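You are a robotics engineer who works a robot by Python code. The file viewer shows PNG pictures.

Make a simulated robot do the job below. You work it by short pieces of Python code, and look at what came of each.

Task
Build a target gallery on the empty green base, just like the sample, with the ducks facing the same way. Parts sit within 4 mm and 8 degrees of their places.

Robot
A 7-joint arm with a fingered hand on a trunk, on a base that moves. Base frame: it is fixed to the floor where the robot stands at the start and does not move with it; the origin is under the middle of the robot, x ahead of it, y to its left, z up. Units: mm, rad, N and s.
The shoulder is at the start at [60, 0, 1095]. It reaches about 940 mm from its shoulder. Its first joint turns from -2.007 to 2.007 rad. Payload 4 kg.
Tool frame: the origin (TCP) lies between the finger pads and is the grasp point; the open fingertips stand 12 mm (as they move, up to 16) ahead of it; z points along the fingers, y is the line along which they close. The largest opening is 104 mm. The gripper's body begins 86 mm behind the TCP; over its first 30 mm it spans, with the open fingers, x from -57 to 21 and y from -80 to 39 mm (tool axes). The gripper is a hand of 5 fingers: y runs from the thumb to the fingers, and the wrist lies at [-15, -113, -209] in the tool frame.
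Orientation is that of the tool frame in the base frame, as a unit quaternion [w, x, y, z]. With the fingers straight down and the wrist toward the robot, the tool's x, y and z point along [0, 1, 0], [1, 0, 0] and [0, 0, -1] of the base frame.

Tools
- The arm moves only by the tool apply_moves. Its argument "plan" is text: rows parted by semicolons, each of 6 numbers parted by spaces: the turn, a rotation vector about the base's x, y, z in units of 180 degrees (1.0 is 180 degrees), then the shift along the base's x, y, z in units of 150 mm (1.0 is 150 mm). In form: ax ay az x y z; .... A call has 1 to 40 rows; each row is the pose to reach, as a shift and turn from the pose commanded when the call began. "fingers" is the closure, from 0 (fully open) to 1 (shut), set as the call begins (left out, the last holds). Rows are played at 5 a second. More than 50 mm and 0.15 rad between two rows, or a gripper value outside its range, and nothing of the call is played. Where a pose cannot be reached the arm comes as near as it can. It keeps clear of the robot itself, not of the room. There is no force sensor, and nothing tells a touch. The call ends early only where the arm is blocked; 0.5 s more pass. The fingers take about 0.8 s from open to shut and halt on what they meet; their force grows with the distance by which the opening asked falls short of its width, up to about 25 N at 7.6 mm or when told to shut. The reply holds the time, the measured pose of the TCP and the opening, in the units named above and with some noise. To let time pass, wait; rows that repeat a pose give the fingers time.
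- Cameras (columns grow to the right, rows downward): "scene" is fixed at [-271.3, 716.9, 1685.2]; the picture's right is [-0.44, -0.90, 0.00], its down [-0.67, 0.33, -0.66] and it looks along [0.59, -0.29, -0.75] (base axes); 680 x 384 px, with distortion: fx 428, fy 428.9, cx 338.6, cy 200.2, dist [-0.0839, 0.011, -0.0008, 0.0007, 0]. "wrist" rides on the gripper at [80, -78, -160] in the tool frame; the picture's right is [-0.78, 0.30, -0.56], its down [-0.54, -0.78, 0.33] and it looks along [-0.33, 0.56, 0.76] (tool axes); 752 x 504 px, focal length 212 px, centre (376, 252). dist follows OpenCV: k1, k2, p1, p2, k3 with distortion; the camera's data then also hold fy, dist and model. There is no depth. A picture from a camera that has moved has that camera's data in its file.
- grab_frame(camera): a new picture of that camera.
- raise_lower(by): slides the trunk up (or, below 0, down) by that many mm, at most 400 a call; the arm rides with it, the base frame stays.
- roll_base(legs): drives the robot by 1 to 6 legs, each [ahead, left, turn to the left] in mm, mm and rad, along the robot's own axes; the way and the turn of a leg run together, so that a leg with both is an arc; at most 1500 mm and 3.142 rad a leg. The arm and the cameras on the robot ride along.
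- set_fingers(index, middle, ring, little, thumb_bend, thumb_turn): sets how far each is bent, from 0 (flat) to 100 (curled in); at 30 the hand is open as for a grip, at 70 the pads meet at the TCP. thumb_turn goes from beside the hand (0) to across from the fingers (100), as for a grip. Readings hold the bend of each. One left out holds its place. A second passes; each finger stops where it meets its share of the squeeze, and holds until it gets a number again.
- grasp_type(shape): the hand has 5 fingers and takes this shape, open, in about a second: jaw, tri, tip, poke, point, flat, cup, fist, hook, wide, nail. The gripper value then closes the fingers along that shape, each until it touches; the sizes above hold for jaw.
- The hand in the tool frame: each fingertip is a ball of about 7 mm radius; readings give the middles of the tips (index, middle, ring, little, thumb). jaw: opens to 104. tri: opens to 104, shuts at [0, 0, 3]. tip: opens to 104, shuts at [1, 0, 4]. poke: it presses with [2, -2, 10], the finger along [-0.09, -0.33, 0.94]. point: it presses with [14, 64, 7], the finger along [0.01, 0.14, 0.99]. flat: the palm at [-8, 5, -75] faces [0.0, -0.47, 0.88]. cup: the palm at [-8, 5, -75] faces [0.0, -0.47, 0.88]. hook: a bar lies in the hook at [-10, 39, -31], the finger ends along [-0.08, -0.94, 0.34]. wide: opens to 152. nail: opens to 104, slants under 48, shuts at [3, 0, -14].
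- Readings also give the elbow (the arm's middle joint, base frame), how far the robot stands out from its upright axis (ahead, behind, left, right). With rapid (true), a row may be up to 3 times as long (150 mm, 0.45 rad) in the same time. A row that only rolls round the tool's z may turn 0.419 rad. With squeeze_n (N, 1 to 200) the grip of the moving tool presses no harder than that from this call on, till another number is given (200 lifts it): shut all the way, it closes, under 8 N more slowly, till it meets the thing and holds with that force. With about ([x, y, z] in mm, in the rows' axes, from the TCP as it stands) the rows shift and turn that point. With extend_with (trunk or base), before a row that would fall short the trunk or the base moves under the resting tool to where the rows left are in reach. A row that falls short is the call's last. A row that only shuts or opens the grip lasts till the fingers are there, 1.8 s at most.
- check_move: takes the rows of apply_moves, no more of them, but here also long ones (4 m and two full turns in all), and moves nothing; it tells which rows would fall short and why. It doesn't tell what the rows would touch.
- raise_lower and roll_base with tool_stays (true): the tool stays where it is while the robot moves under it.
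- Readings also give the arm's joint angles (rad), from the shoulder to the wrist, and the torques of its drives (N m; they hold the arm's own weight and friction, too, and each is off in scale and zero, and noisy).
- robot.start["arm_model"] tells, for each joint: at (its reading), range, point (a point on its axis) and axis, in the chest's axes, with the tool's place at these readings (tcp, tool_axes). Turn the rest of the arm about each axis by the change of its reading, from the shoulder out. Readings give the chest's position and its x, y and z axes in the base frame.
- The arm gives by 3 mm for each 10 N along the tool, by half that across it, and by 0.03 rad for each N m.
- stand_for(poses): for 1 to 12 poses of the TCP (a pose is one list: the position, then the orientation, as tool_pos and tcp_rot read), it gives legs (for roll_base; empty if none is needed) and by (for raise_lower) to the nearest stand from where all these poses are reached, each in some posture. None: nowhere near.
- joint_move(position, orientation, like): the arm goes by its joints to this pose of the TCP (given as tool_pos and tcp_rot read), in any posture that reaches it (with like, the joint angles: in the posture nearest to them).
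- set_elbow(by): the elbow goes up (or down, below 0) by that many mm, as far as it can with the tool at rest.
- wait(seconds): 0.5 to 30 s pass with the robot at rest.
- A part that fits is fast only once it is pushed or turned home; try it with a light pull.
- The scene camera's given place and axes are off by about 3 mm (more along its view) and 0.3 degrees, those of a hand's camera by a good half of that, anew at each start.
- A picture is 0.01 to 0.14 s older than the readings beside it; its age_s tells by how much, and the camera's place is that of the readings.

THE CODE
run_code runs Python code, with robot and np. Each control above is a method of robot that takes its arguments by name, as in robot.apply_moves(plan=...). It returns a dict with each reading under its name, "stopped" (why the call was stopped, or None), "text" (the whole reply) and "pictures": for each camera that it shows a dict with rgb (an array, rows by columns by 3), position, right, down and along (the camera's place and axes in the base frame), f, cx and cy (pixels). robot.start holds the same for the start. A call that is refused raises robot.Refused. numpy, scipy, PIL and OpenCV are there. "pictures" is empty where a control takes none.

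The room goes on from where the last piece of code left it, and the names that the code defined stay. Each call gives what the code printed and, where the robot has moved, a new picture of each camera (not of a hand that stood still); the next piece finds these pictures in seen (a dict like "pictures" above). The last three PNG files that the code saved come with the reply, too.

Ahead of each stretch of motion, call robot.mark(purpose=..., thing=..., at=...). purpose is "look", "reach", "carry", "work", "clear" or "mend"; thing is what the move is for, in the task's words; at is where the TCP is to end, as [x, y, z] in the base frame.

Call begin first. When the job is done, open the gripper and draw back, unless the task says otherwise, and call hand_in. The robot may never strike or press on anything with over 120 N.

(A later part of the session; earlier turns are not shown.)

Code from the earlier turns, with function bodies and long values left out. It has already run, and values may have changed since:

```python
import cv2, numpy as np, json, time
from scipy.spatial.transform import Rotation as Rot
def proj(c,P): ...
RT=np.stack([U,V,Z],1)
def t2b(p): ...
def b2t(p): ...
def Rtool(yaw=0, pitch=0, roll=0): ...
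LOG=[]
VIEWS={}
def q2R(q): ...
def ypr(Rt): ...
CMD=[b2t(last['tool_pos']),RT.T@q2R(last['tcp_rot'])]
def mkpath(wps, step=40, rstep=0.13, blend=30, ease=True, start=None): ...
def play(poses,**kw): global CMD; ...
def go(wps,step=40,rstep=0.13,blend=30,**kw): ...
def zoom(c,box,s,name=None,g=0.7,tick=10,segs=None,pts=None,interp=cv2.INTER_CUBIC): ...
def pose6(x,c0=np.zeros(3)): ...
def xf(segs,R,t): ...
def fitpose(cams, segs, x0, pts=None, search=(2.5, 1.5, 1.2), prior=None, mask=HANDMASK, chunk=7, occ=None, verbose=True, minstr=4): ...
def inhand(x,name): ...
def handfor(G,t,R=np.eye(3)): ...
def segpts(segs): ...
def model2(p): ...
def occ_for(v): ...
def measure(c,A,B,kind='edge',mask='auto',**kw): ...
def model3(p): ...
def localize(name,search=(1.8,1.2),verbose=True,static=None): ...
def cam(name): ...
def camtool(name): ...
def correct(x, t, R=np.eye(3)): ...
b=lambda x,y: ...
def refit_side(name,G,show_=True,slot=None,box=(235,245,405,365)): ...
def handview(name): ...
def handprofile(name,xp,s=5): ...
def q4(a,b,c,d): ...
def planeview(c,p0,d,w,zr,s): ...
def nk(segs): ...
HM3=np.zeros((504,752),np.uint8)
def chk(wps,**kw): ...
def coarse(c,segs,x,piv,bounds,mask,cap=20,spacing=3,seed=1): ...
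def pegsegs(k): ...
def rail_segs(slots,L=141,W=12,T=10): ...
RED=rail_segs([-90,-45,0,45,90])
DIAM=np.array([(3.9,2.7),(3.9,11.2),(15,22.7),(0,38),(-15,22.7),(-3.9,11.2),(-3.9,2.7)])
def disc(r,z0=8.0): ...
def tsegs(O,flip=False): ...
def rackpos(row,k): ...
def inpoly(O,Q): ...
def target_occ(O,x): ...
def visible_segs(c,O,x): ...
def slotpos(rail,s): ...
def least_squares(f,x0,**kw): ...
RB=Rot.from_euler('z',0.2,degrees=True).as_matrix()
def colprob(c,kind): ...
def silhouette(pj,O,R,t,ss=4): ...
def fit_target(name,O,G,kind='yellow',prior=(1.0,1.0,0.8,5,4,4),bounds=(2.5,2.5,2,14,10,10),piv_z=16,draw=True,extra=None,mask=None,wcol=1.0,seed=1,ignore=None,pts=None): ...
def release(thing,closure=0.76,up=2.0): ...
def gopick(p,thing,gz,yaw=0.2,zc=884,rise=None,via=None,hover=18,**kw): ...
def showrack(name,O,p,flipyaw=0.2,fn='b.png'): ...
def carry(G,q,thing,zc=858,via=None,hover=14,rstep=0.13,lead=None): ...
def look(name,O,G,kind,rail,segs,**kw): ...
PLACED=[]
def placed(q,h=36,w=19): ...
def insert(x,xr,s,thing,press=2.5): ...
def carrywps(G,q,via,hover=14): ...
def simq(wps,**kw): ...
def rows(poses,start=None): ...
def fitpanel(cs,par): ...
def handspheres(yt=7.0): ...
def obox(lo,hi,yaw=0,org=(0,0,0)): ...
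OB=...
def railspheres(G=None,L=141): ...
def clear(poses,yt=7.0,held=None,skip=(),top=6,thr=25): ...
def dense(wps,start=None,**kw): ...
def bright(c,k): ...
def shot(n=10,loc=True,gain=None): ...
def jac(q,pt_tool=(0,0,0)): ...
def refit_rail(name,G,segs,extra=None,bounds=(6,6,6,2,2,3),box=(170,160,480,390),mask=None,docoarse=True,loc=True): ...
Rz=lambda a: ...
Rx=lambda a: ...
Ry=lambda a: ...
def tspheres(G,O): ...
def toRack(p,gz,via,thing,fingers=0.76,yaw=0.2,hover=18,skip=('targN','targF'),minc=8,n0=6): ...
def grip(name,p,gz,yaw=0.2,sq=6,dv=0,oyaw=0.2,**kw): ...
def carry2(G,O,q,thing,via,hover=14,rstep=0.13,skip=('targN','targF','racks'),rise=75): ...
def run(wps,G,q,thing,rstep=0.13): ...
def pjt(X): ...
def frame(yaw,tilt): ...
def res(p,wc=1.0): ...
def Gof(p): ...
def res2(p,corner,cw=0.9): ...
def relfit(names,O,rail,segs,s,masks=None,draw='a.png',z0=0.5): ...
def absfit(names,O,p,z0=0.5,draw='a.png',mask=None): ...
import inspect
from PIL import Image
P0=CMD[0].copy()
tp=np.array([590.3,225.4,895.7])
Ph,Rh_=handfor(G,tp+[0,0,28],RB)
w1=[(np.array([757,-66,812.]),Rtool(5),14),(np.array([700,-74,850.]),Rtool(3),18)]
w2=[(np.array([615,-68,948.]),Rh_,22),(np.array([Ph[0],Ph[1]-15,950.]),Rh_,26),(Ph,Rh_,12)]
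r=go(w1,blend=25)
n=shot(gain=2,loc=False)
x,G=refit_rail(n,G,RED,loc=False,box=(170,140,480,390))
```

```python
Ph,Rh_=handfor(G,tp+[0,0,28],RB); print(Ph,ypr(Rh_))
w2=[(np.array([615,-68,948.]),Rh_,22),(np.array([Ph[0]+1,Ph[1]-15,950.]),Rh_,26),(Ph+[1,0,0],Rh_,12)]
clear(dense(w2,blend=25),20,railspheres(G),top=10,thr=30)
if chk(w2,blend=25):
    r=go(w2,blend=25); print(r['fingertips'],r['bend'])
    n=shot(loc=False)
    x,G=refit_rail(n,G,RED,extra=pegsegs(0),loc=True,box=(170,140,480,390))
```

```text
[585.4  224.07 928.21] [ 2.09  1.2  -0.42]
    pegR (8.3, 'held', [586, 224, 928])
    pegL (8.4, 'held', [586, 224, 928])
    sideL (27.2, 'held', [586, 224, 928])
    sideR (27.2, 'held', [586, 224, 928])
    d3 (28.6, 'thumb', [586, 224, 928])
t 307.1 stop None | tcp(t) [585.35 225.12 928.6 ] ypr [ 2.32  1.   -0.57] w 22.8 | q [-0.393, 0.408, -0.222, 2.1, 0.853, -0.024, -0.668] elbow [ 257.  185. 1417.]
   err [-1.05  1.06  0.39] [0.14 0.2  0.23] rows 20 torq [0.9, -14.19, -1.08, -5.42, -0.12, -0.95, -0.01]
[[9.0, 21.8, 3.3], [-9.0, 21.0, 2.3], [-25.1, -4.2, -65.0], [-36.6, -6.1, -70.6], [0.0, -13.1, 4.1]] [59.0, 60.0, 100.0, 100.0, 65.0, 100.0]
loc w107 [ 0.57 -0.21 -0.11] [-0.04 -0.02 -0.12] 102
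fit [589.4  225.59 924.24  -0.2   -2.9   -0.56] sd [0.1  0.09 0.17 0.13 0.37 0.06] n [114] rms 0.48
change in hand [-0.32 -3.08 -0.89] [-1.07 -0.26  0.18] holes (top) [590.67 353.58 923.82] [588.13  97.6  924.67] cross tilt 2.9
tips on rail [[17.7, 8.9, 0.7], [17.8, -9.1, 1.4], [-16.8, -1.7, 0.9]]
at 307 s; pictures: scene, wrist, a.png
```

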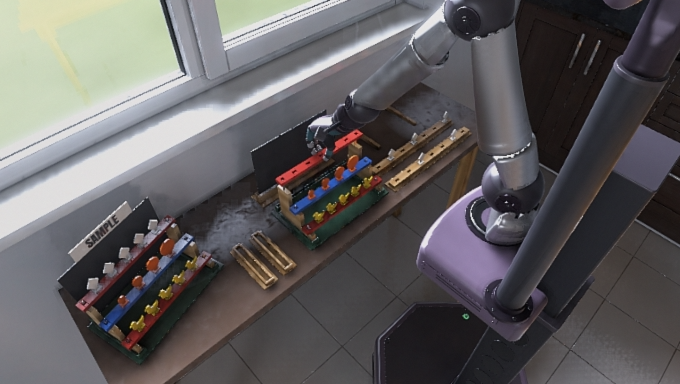

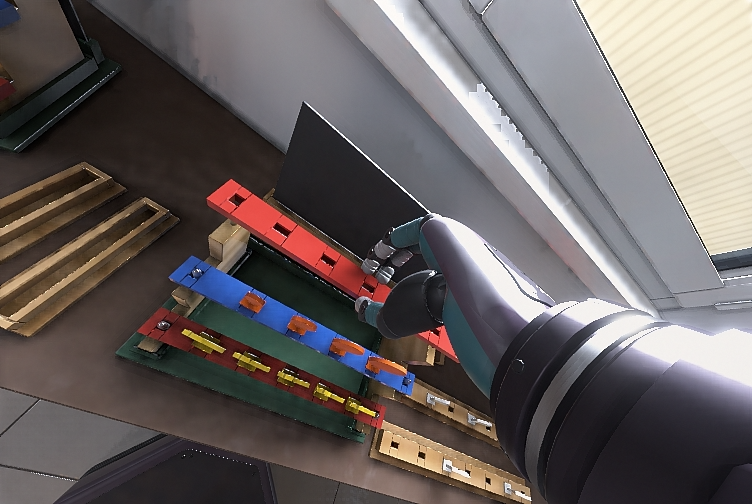

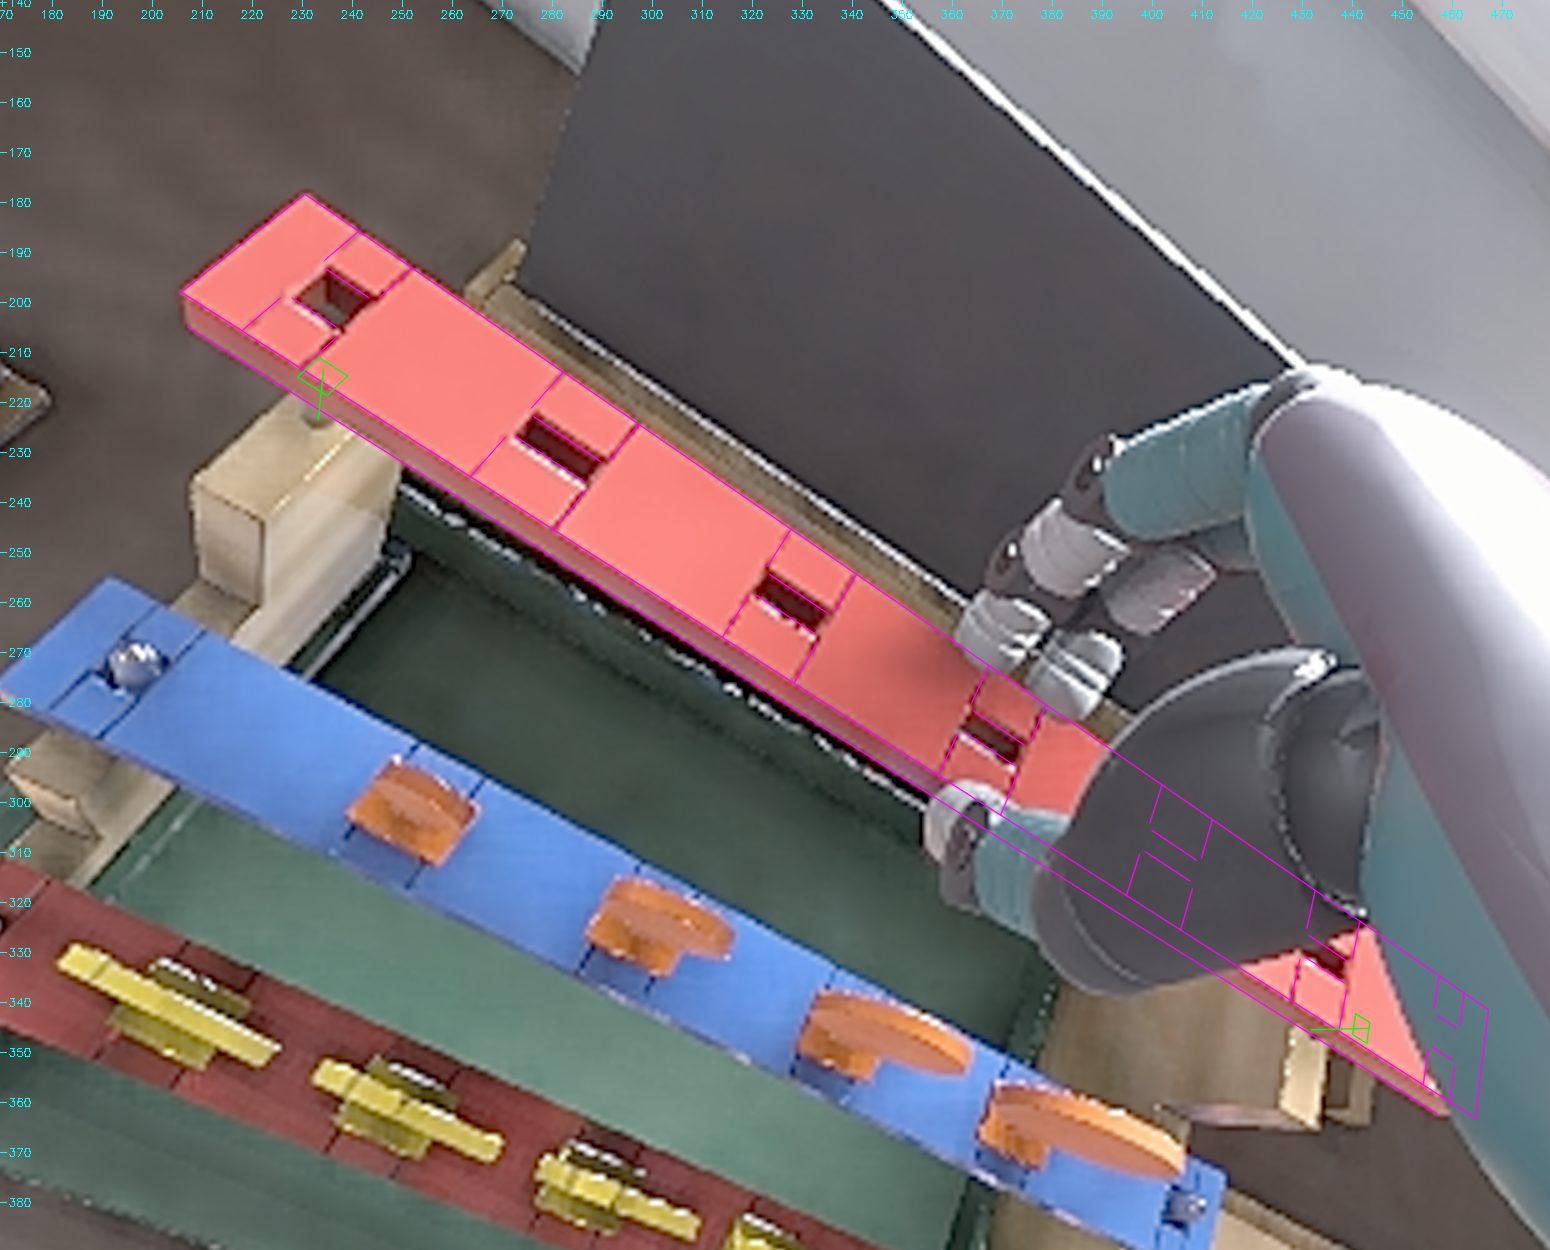

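```python
ims=[]
names=[k for k in VIEWS if k.startswith('w') and k[1:].isdigit() and int(k[1:])>=76]
good=[]
for k in names:
    c=cam(k); P=camtool(k)[0]
    if P[1]>120 and P[0]<600 and P[2]>860: good.append((k,P.round()))
print(good)
sel=[g[0] for g in good]
sel=sel[::max(1,len(sel)//6)][:6]
rows_=[]
for v in (353.1,97.7):
    ims=[]
    for k in sel:
        c=cam(k); uv=proj(c,t2b(np.array([590.2,v,894]))); bx=(int(uv[0])-16,int(uv[1])-16,int(uv[0])+16,int(uv[1])+16)
        ims.append(zoom(c,bx,8,None,tick=0,segs=pegsegs(0)))
    rows_.append(np.hstack(ims))
Image.fromarray(np.vstack(rows_)).save('b.png'); print(sel)
```

```text
[('w76', array([541., 306., 883.])), ('w77', array([543., 305., 877.])), ('w78', array([543., 305., 877.])), ('w79', array([543., 305., 877.])), ('w80', array([542., 303., 874.])), ('w81', array([542., 303., 866.])), ('w82', array([544., 300., 868.])), ('w85', array([550., 249., 891.])), ('w86', array([549., 252., 876.])), ('w87', array([565., 302., 893.])), ('w88', array([566., 302., 889.])), ('w89', array([566., 301., 889.])), ('w92', array([547., 205., 895.])), ('w93', array([547., 203., 879.])), ('w96', array([548., 152., 896.])), ('w97', array([546., 152., 879.])), ('w107', array([586., 224., 929.]))]
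['w76', 'w78', 'w80', 'w82', 'w86', 'w88']
at 307 s; pictures: b.png
```

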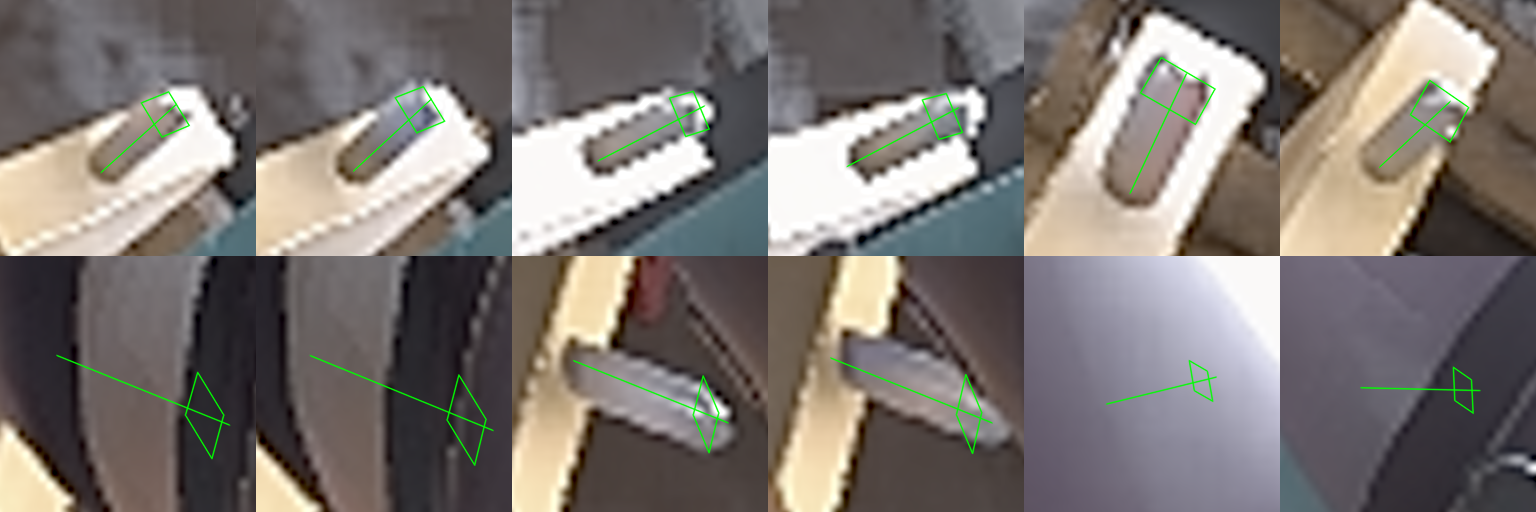

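```python
tp=np.array([590.1,225.4,895.7]); RR=Rot.from_euler('z',0.1,degrees=True).as_matrix()
Rtgt=RR@Rot.from_euler('y',-0.8,degrees=True).as_matrix()
t1=correct(x,tp+[0,0,21],Rtgt); print(t1[0],ypr(t1[1]))
r=go([t1+(3,)],rstep=0.02,blend=0.5); print(r['fingertips'],r['bend'])
n=shot(loc=False)
x,G=refit_rail(n,G,RED,extra=pegsegs(0),loc=True,box=(170,140,480,390))
```

```text
[587.27 223.83 920.76] [ 2.75 -0.89 -0.71]
t 308.2 stop None | tcp(t) [584.36 223.23 921.1 ] ypr [ 2.74 -0.91 -0.9 ] w 22.8 | q [-0.396, 0.436, -0.243, 2.079, 0.855, 0.019, -0.675] elbow [ 264.  189. 1413.]
   err [-2.91 -0.6   0.34] [ 0.19  0.03 -0.01] rows 3 torq [0.36, -13.95, -1.57, -5.95, -0.03, -0.71, 0.02]
[[9.0, 21.8, 3.3], [-9.0, 21.0, 2.3], [-25.1, -4.2, -65.0], [-36.6, -6.1, -70.6], [0.0, -13.1, 4.1]] [59.0, 60.0, 100.0, 100.0, 65.0, 100.0]
loc w108 [ 0.43 -0.06 -0.16] [-0.03 -0.    0.07] 88
fit [588.37 224.36 916.6    0.4   -1.36  -0.01] sd [0.09 0.09 0.18 0.12 0.37 0.06] n [115] rms 0.52
change in hand [ 0.37 -0.41 -0.05] [-0.08  0.03  0.13] holes (top) [588.38 352.35 917.48] [588.36  96.36 915.71] cross tilt 1.4
tips on rail [[17.7, 8.9, 0.3], [17.8, -9.1, 1.2], [-16.7, -1.8, 0.9]]
at 308 s; pictures: scene, wrist, a.png
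```

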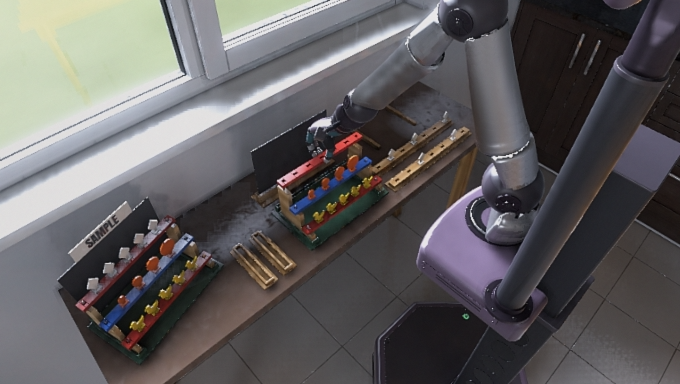

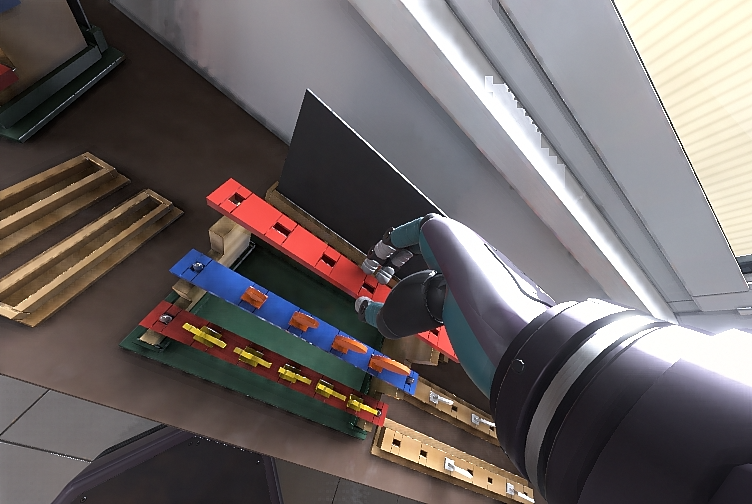

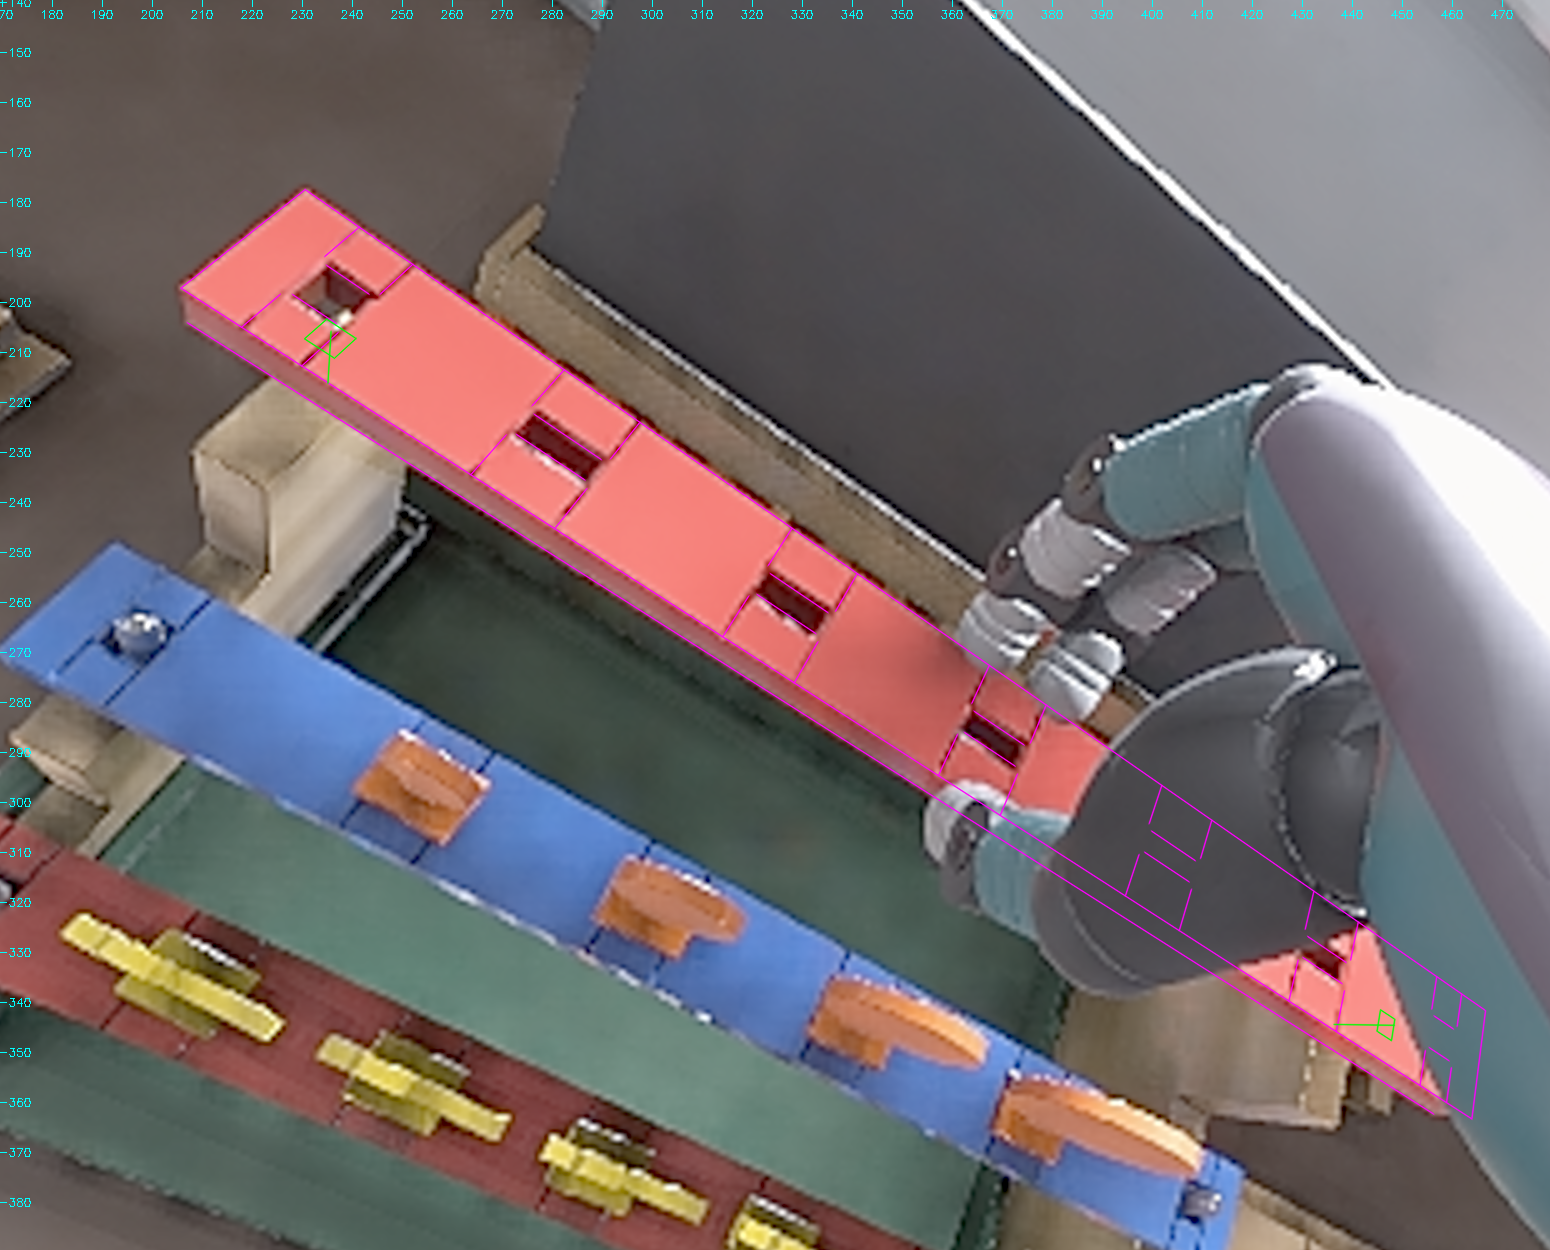

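```python
t1=correct(x,tp+[0,0,18.3],Rtgt); print(t1[0],ypr(t1[1]))
r=go([t1+(2,)],rstep=0.02,blend=0.5); print(r['fingertips'],r['bend'])
n=shot(loc=False)
x,G=refit_rail(n,G,RED,extra=pegsegs(0),loc=True,box=(170,140,480,390))
```

```text
[589.04 224.9  918.18] [ 2.85 -1.47 -0.34]
t 308.9 stop None | tcp(t) [586.95 223.49 918.2 ] ypr [ 2.84 -1.48 -0.5 ] w 22.8 | q [-0.435, 0.45, -0.283, 2.068, 0.857, 0.035, -0.668] elbow [ 265.  196. 1411.]
   err [-2.09 -1.41  0.02] [ 0.16  0.02 -0.02] rows 2 torq [0.19, -14.27, -1.8, -5.89, 0.09, -0.74, 0.06]
[[9.0, 21.8, 3.3], [-9.0, 21.0, 2.3], [-25.1, -4.2, -65.0], [-36.6, -6.1, -70.6], [0.0, -13.1, 4.1]] [59.0, 60.0, 100.0, 100.0, 65.0, 100.0]
loc w109 [ 0.62  0.07 -0.11] [-0.03 -0.02 -0.09] 103
fit [590.91 224.41 913.98  -0.14  -0.92  -0.1 ] sd [0.09 0.09 0.17 0.12 0.37 0.06] n [114] rms 0.5
change in hand [-0.1  -0.09 -0.02] [ 0.02 -0.02 -0.07] holes (top) [591.13 352.4  913.68] [590.7   96.41 914.29] cross tilt 0.9
tips on rail [[17.7, 9.0, 0.4], [17.8, -9.1, 1.2], [-16.7, -1.8, 0.9]]
at 309 s; pictures: scene, wrist, a.png
```

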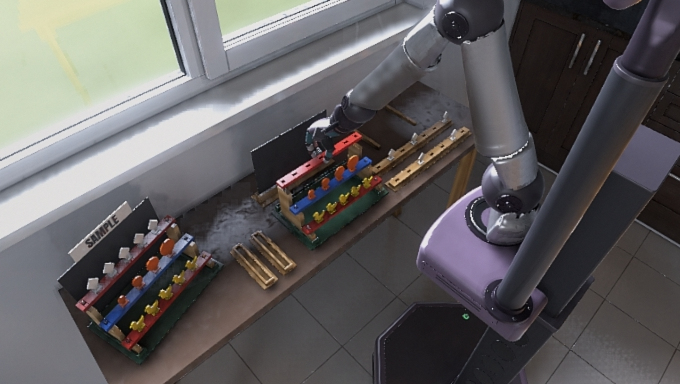

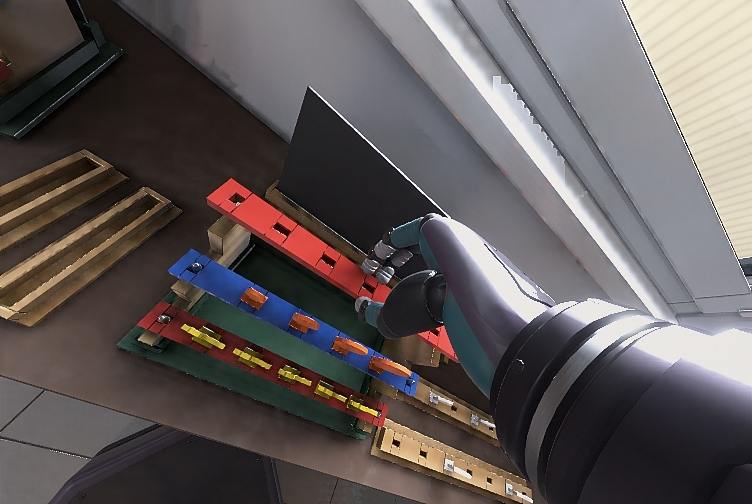

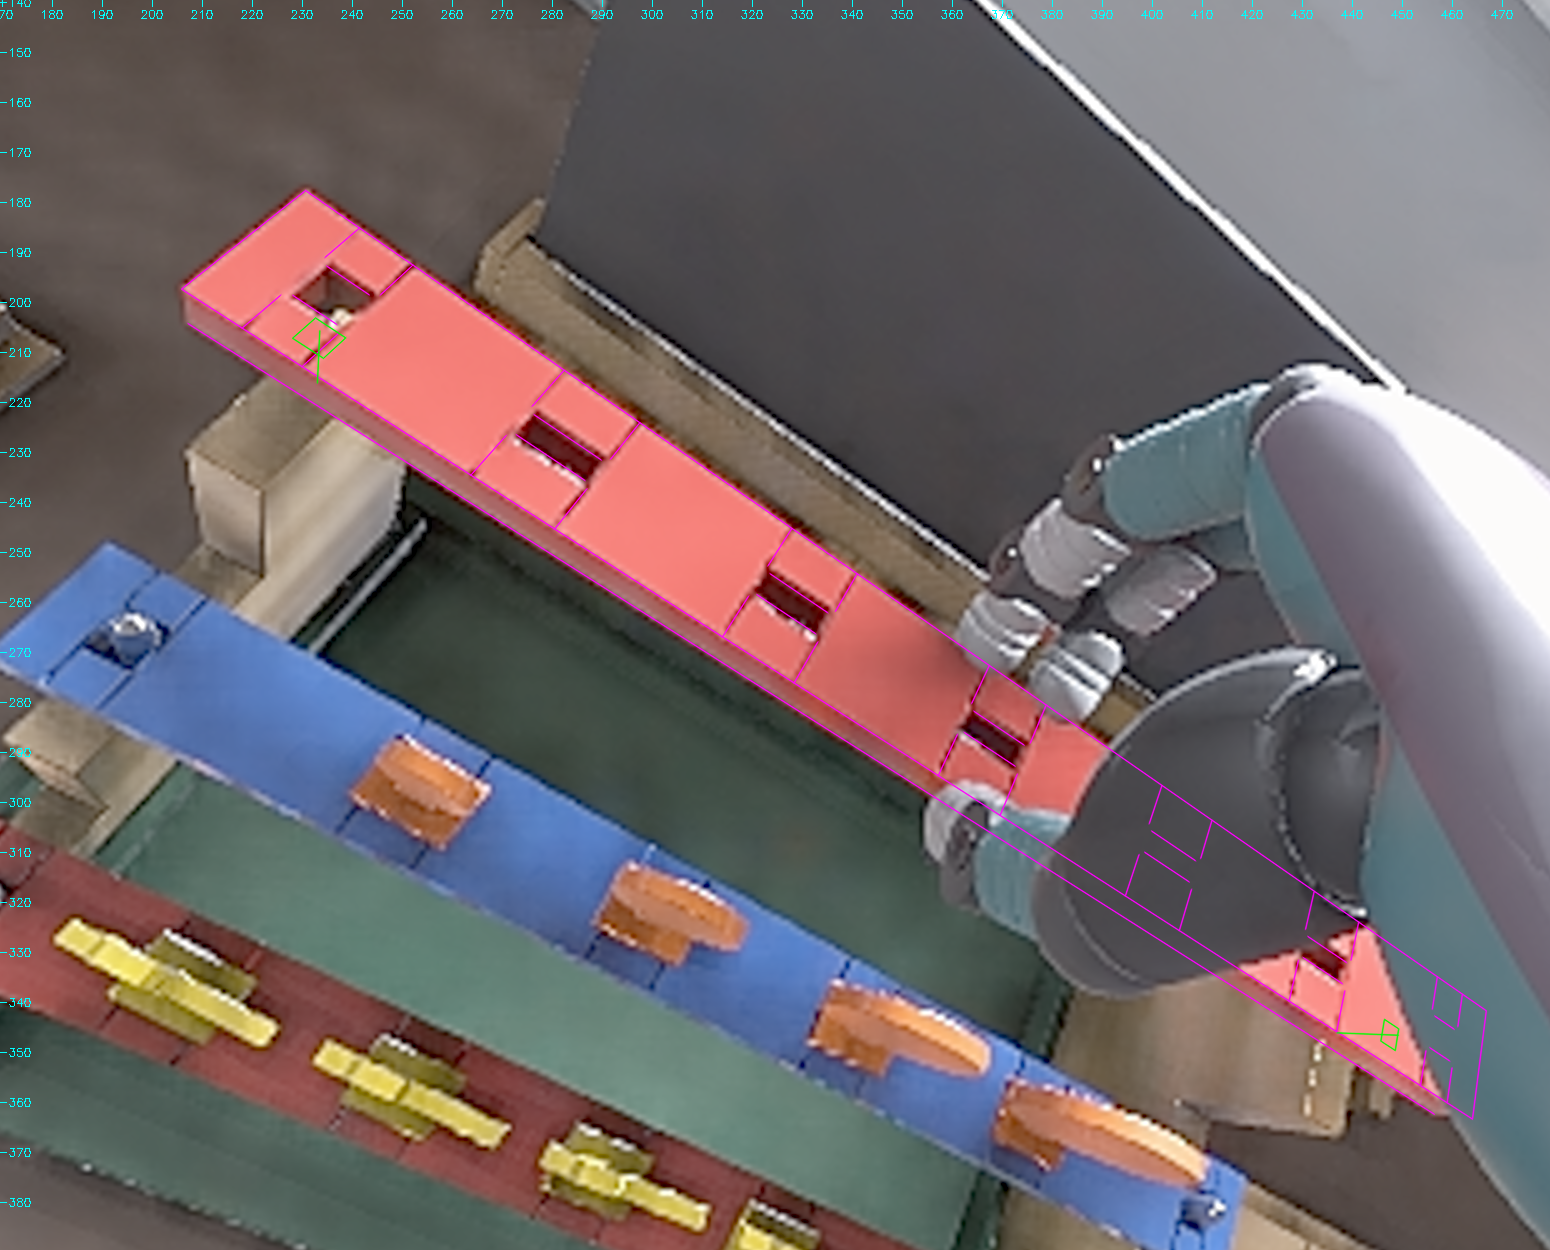

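```python
robot.mark(purpose='work',thing='second red rail',at=t2b(np.array([586.3,224.5,899.5])).tolist())
t1=correct(x,tp+[0,0.2,17.0],Rtgt); t2=correct(x,tp+[0,0,-1.3],Rtgt); print(t1[0],t2[0],ypr(t1[1]))
r=go([t1+(1.5,),(t1[0]+[0,0,-6],t1[1],2.2),t2+(3.5,)],rstep=0.02,blend=0.5); print(r['fingertips'],r['bend'])
n=shot(loc=False)
x,G=refit_rail(n,G,RED,extra=pegsegs(0),loc=True,box=(170,140,480,390))
```

```text
[588.23 226.08 916.9 ] [588.23 225.88 898.6 ] [ 3.06 -1.58 -0.48]
t 310.9 stop None | tcp(t) [585.49 225.92 900.3 ] ypr [ 3.16 -1.41 -0.41] w 23.0 | q [-0.3, 0.487, -0.12, 2.072, 0.838, -0.044, -0.682] elbow [ 282.  177. 1406.]
   err [-2.75  0.04  1.7 ] [-0.06 -0.18  0.1 ] rows 9 torq [0.52, -14.2, -0.39, -5.17, -0.15, -0.63, 0.06]
[[9.0, 21.8, 3.3], [-9.0, 21.0, 2.3], [-25.1, -4.2, -65.0], [-36.6, -6.1, -70.6], [0.0, -13.1, 4.1]] [59.0, 60.0, 100.0, 100.0, 65.0, 100.0]
loc w110 [ 0.54 -0.19  0.02] [-0.06 -0.01 -0.03] 93
fit [590.17 226.48 896.02   0.    -0.42   0.18] sd [0.09 0.09 0.18 0.12 0.37 0.06] n [116] rms 0.5
change in hand [ 0.23  0.56 -0.12] [ 0.17 -0.07  0.15] holes (top) [589.76 354.48 896.03] [590.58  98.48 896.02] cross tilt 0.4
tips on rail [[17.5, 9.1, 0.4], [17.7, -9.0, 1.3], [-16.9, -1.7, 0.6]]
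at 311 s; pictures: scene, wrist, a.png
```

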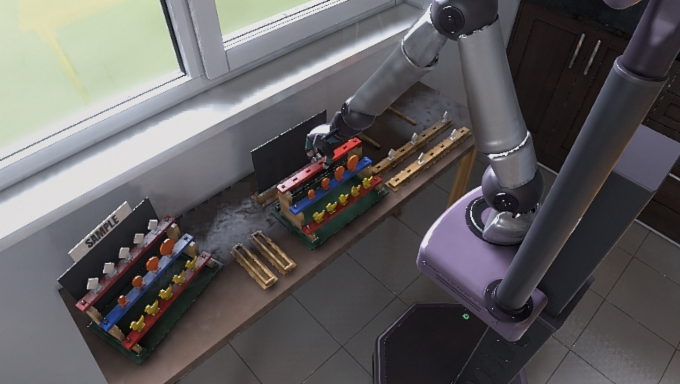

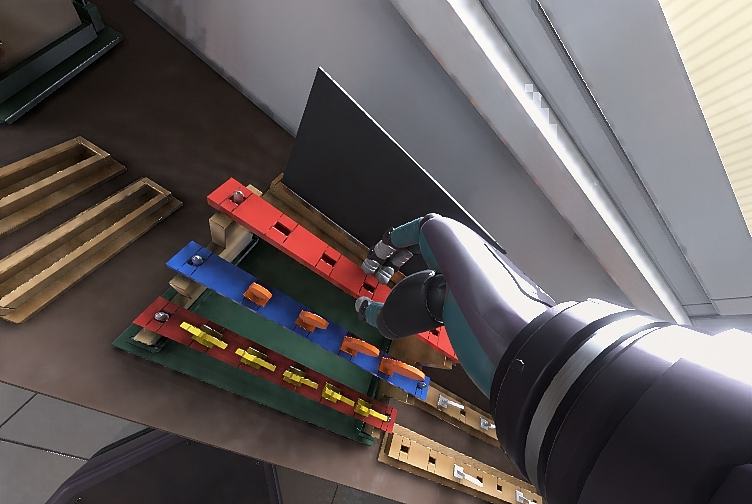

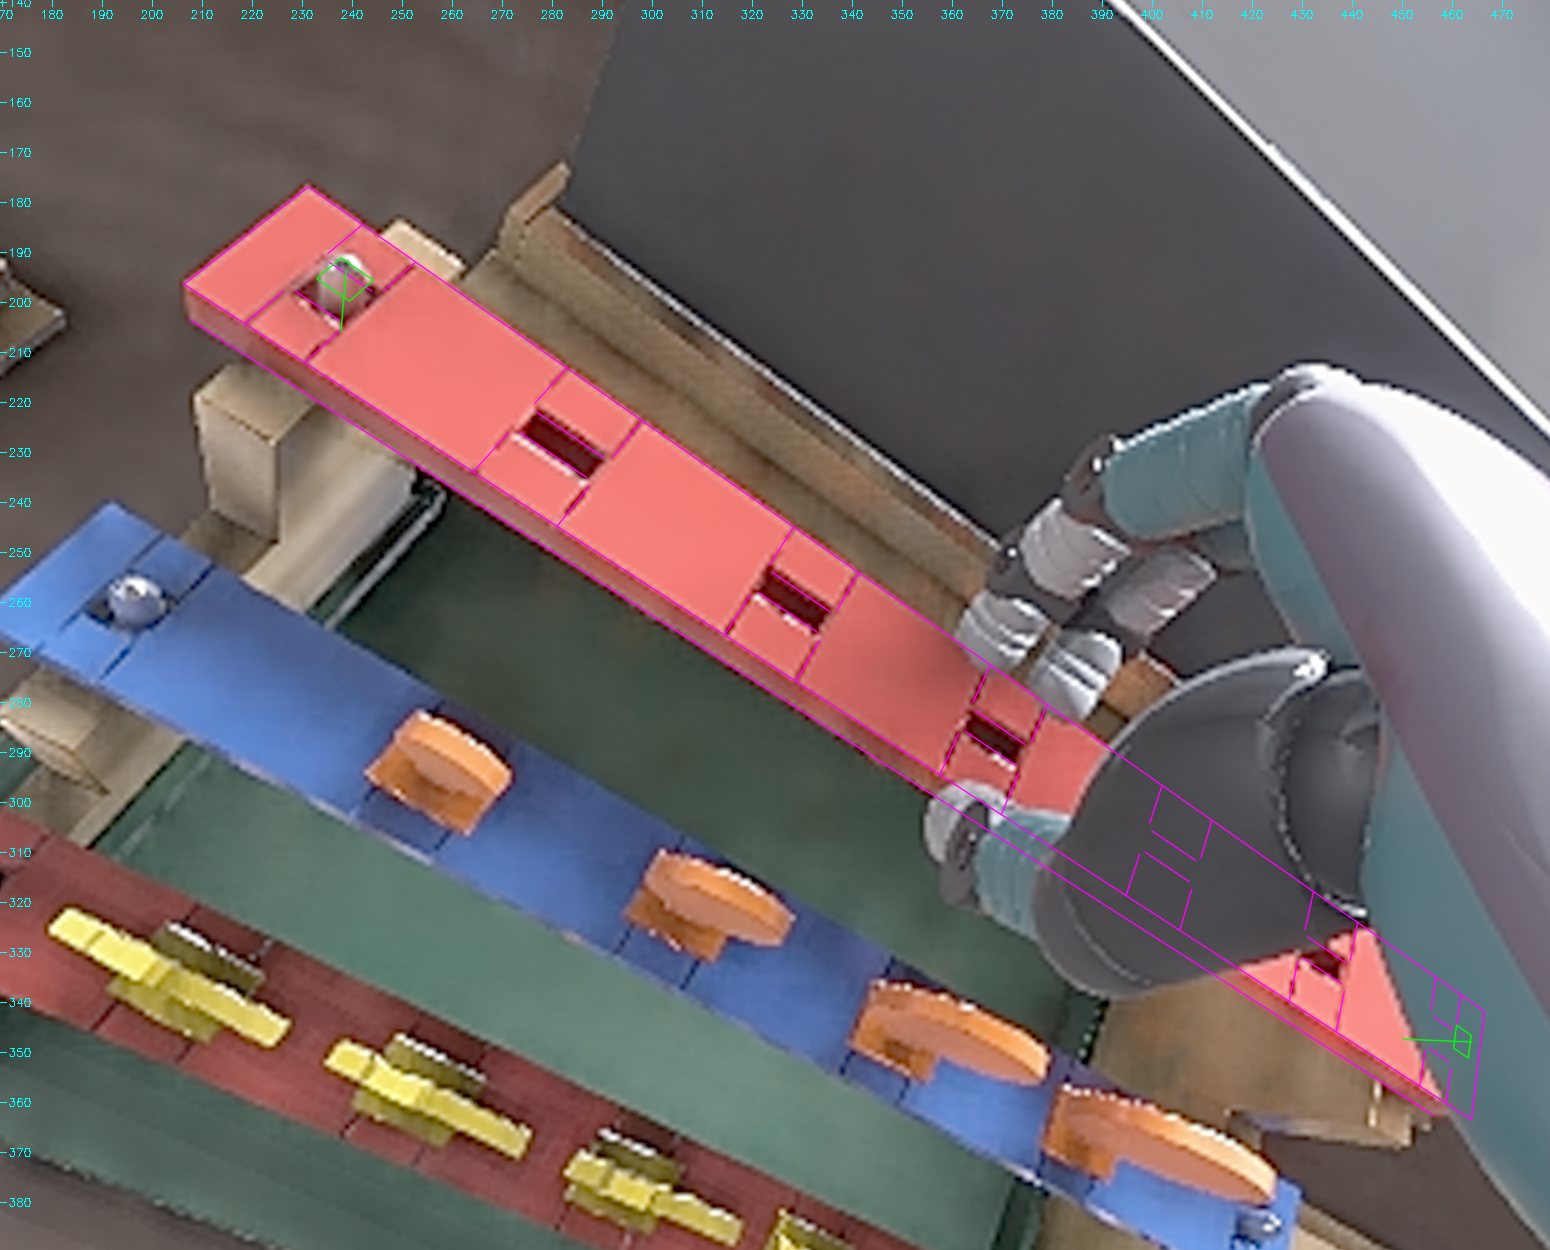

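```python
RAIL3=np.array([590.2,226.4,895.8])
OB['rail3']=obox([578,85,885],[602.5,368,896])
for nm in [('N',3),('N',6),('F',2),('F',4),('F',7)]: print(nm,rackpos(*nm))
print(DIAM, PLACED[-2:])
r=release('second red rail',closure=0.62,up=1.5); print(r['fingertips'])
p=rackpos('F',2)+[0,0.5,0]; gz=27.5
via=[(CMD[0]+[2,0,48],None,20),(np.array([575,60,950.]),Rtool(0.2))]
Rg=Rtool(0.2); wps=via+[(np.r_[p[0]+2,p[1],p[2]+gz+18+42],Rg),(p+[2,0,gz+18],None,18)]
clear(dense(wps,blend=25)[3:],27,skip=('targN','targF'),thr=25); print(chk(wps,blend=25))
n=shot(); c=cam(n)
xr=fitpose([c],RED,np.r_[RAIL3,0,0,0.15],search=(2,1.2,1.0),prior=[2,2,1,0.5,1,0.3],minstr=2.5,mask=HM3)
zoom(c,(170,140,480,390),4,'a.png',segs=nk(xf(RED,*pose6(xr))),g=0.7)
```

```text
('N', 3) [479.63 -81.2  774.8 ]
('N', 6) [ 480.12 -246.2   774.8 ]
('F', 2) [554.46 -26.2  774.8 ]
('F', 4) [ 554.79 -136.2   774.8 ]
('F', 7) [ 555.29 -301.2   774.8 ]
[[  3.9   2.7]
 [  3.9  11.2]
 [ 15.   22.7]
 [  0.   38. ]
 [-15.   22.7]
 [ -3.9  11.2]
 [ -3.9   2.7]] [(array([539.06, 140.7 , 851.  ]), array([554.06, 160.7 , 854.4 ])), (array([543.56, 128.7 , 853.9 ]), array([549.56, 172.7 , 900.9 ]))]
t 311.8 stop None | tcp(t) [586.61 226.52 901.5 ] ypr [ 3.31 -1.5  -0.35] w 40.3 | q [-0.311, 0.483, -0.133, 2.07, 0.84, -0.035, -0.682] elbow [ 283.  181. 1405.]
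   err [-1.63  0.64  0.4 ] [-0.13 -0.09  0.26] rows 2 torq [0.24, -14.69, -1.3, -4.92, -0.05, -0.59, -0.03]
[[8.5, 29.6, 3.0], [-8.8, 28.0, 3.4], [-24.4, -7.0, -61.4], [-36.6, -7.1, -66.7], [-0.3, -26.6, 2.7]]
    rail3 (17.3, 'finger', [589, 226, 922])
    d3 (22.3, 'thumb', [589, 226, 922])
True
loc w111 [ 0.61 -0.07 -0.12] [-0.02  0.01 -0.08] 92
fit [590.36 226.47 895.68   0.    -0.24   0.2 ] sd [0.09 0.08 0.16 0.11 0.35 0.06] n [114] rms 0.4
at 312 s; pictures: scene, wrist, a.png
```

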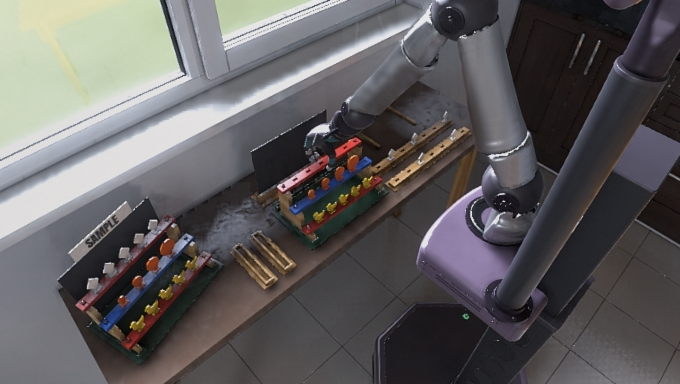

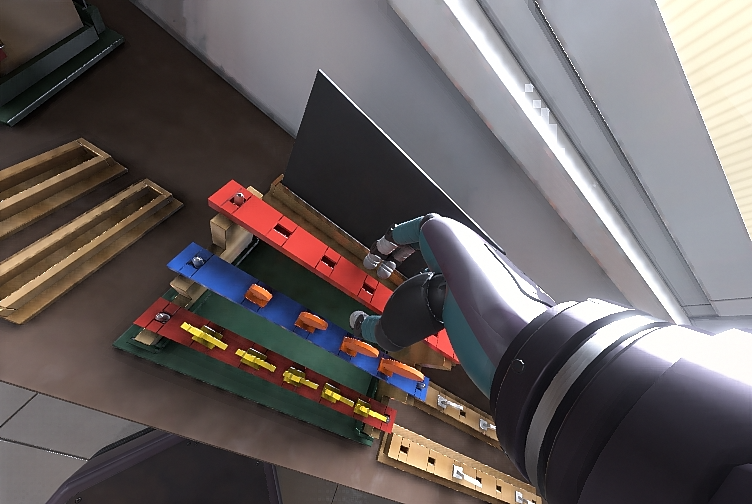

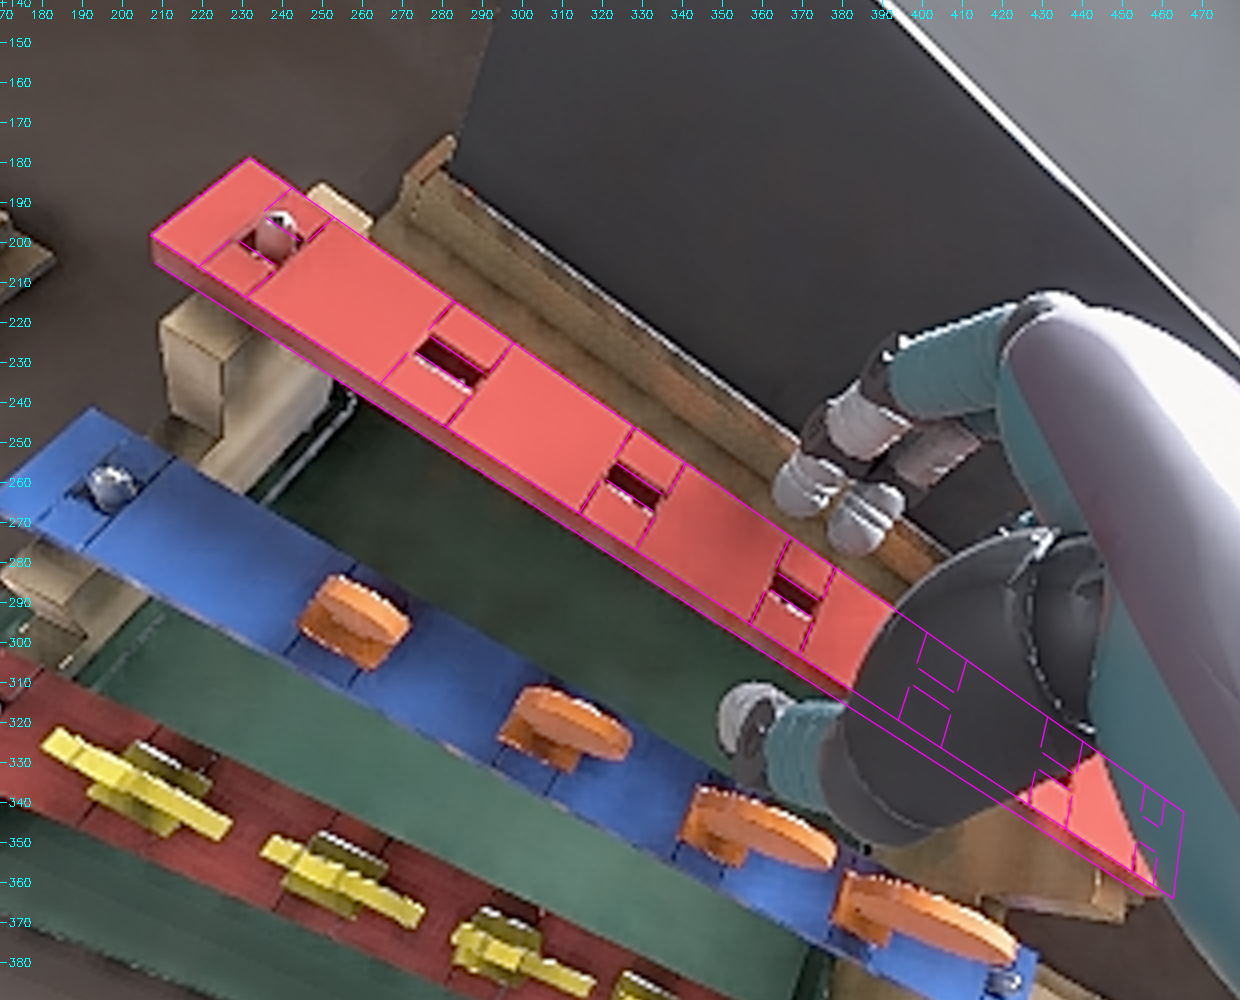

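```python
RAIL3=np.array([590.3,226.45,895.7])
n=toRack(p,gz,via,'first white diamond',fingers=0.62,n0=3); showrack(n,DIAM,p,0.2)
```

```text
t 315.6 stop None | tcp(t) [554.46 -25.96 821.5 ] ypr [ 0.29 -0.18  0.14] w 40.9 | q [0.351, 0.726, -0.183, 2.056, 2.107, 0.449, -2.484] elbow [ 347.   50. 1357.]
   err [-2.   -0.26  1.2 ] [-0.14  0.18  0.09] rows 13 torq [0.16, -15.96, -1.48, -2.89, 0.26, 0.73, -0.04]
[[9.1, 26.8, 3.6], [-9.2, 26.7, 3.4], [-25.1, -7.8, -56.5], [-35.5, -8.0, -61.6], [-0.3, -26.6, 2.7]]
loc w112 [0.18 0.16 0.32] [ 0.01 -0.02  0.05] 131
at 316 s; pictures: scene, wrist, b.png
```

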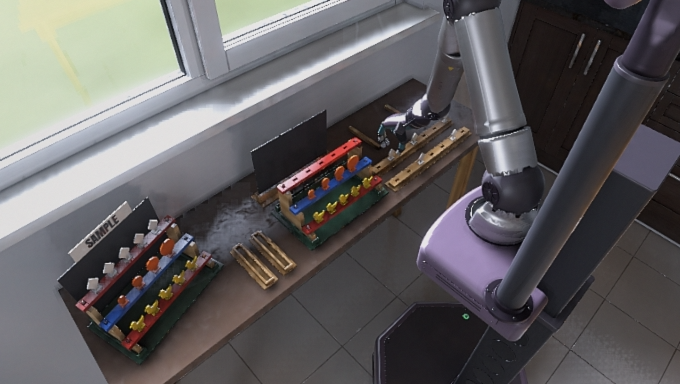

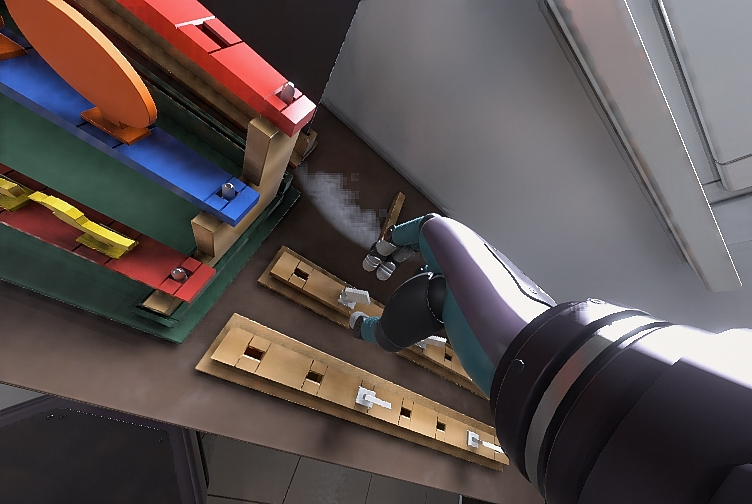

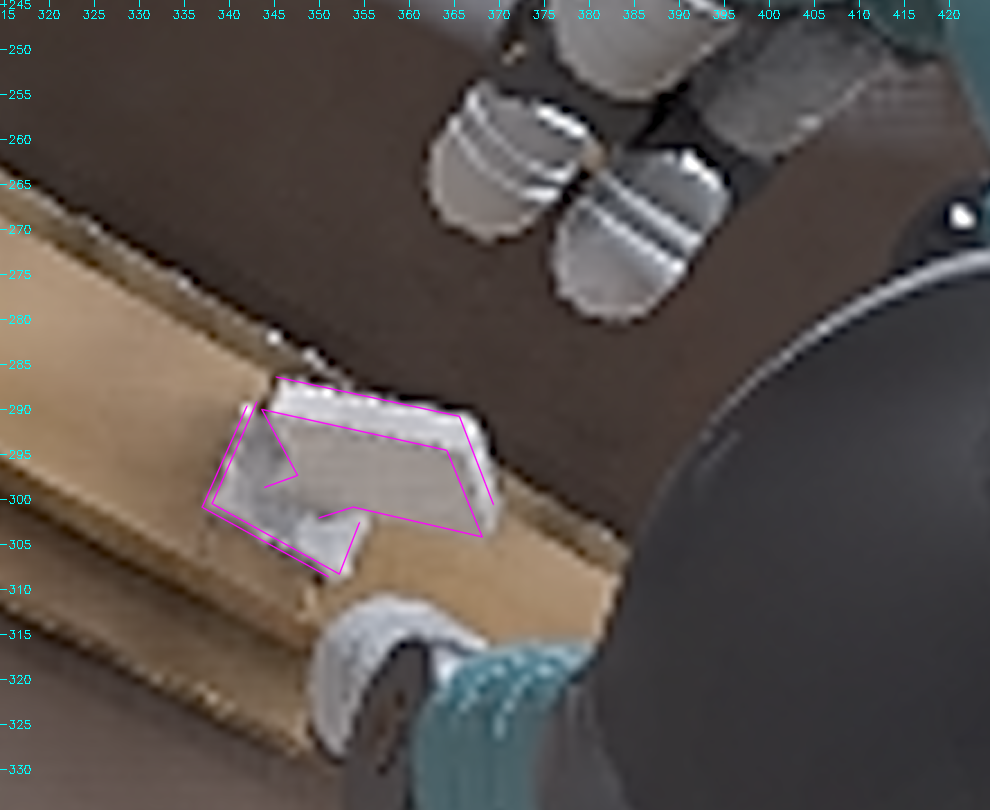

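```python
gz=27.2
G,n=grip(n,p,gz,dv=-0.3,fingers=0.76); showrack(n,DIAM,p,0.2)
```

```text
shift [  0.34  -0.13 -20.64]
t 317.0 stop None | tcp(t) [555.31 -26.95 800.5 ] ypr [ 0.29 -0.18  0.14] w 23.1 | q [0.323, 0.794, -0.213, 2.042, 2.189, 0.496, -2.546] elbow [ 364.   54. 1340.]
   err [-1.49 -1.12  0.84] [-0.14  0.18  0.09] rows 4 torq [0.26, -16.44, -1.42, -2.86, 0.24, 0.77, -0.03]
t 318.5 stop None | tcp(t) [555.61 -25.27 799.8 ] ypr [ 0.29 -0.09  0.07] w 1.3 | q [0.323, 0.796, -0.215, 2.042, 2.192, 0.497, -2.55] elbow [ 368.   52. 1343.]
   err [-1.19  0.56  0.14] [-0.07  0.09  0.09] rows 1 torq [0.54, -16.4, -1.6, -2.46, 0.24, 0.76, -0.05]
[[8.9, 4.3, 4.2], [-8.2, 6.8, 2.9], [-25.1, -6.9, -58.4], [-35.6, -8.2, -63.9], [-0.4, -8.3, 2.6]] [70.0, 70.0, 97.0, 98.0, 68.0, 100.0]
loc w113 [-0.13  0.    0.19] [-0.05  0.02 -0.15] 114
in hand [ 0.08 -0.81 25.43]
at 318 s; pictures: scene, wrist, b.png
```

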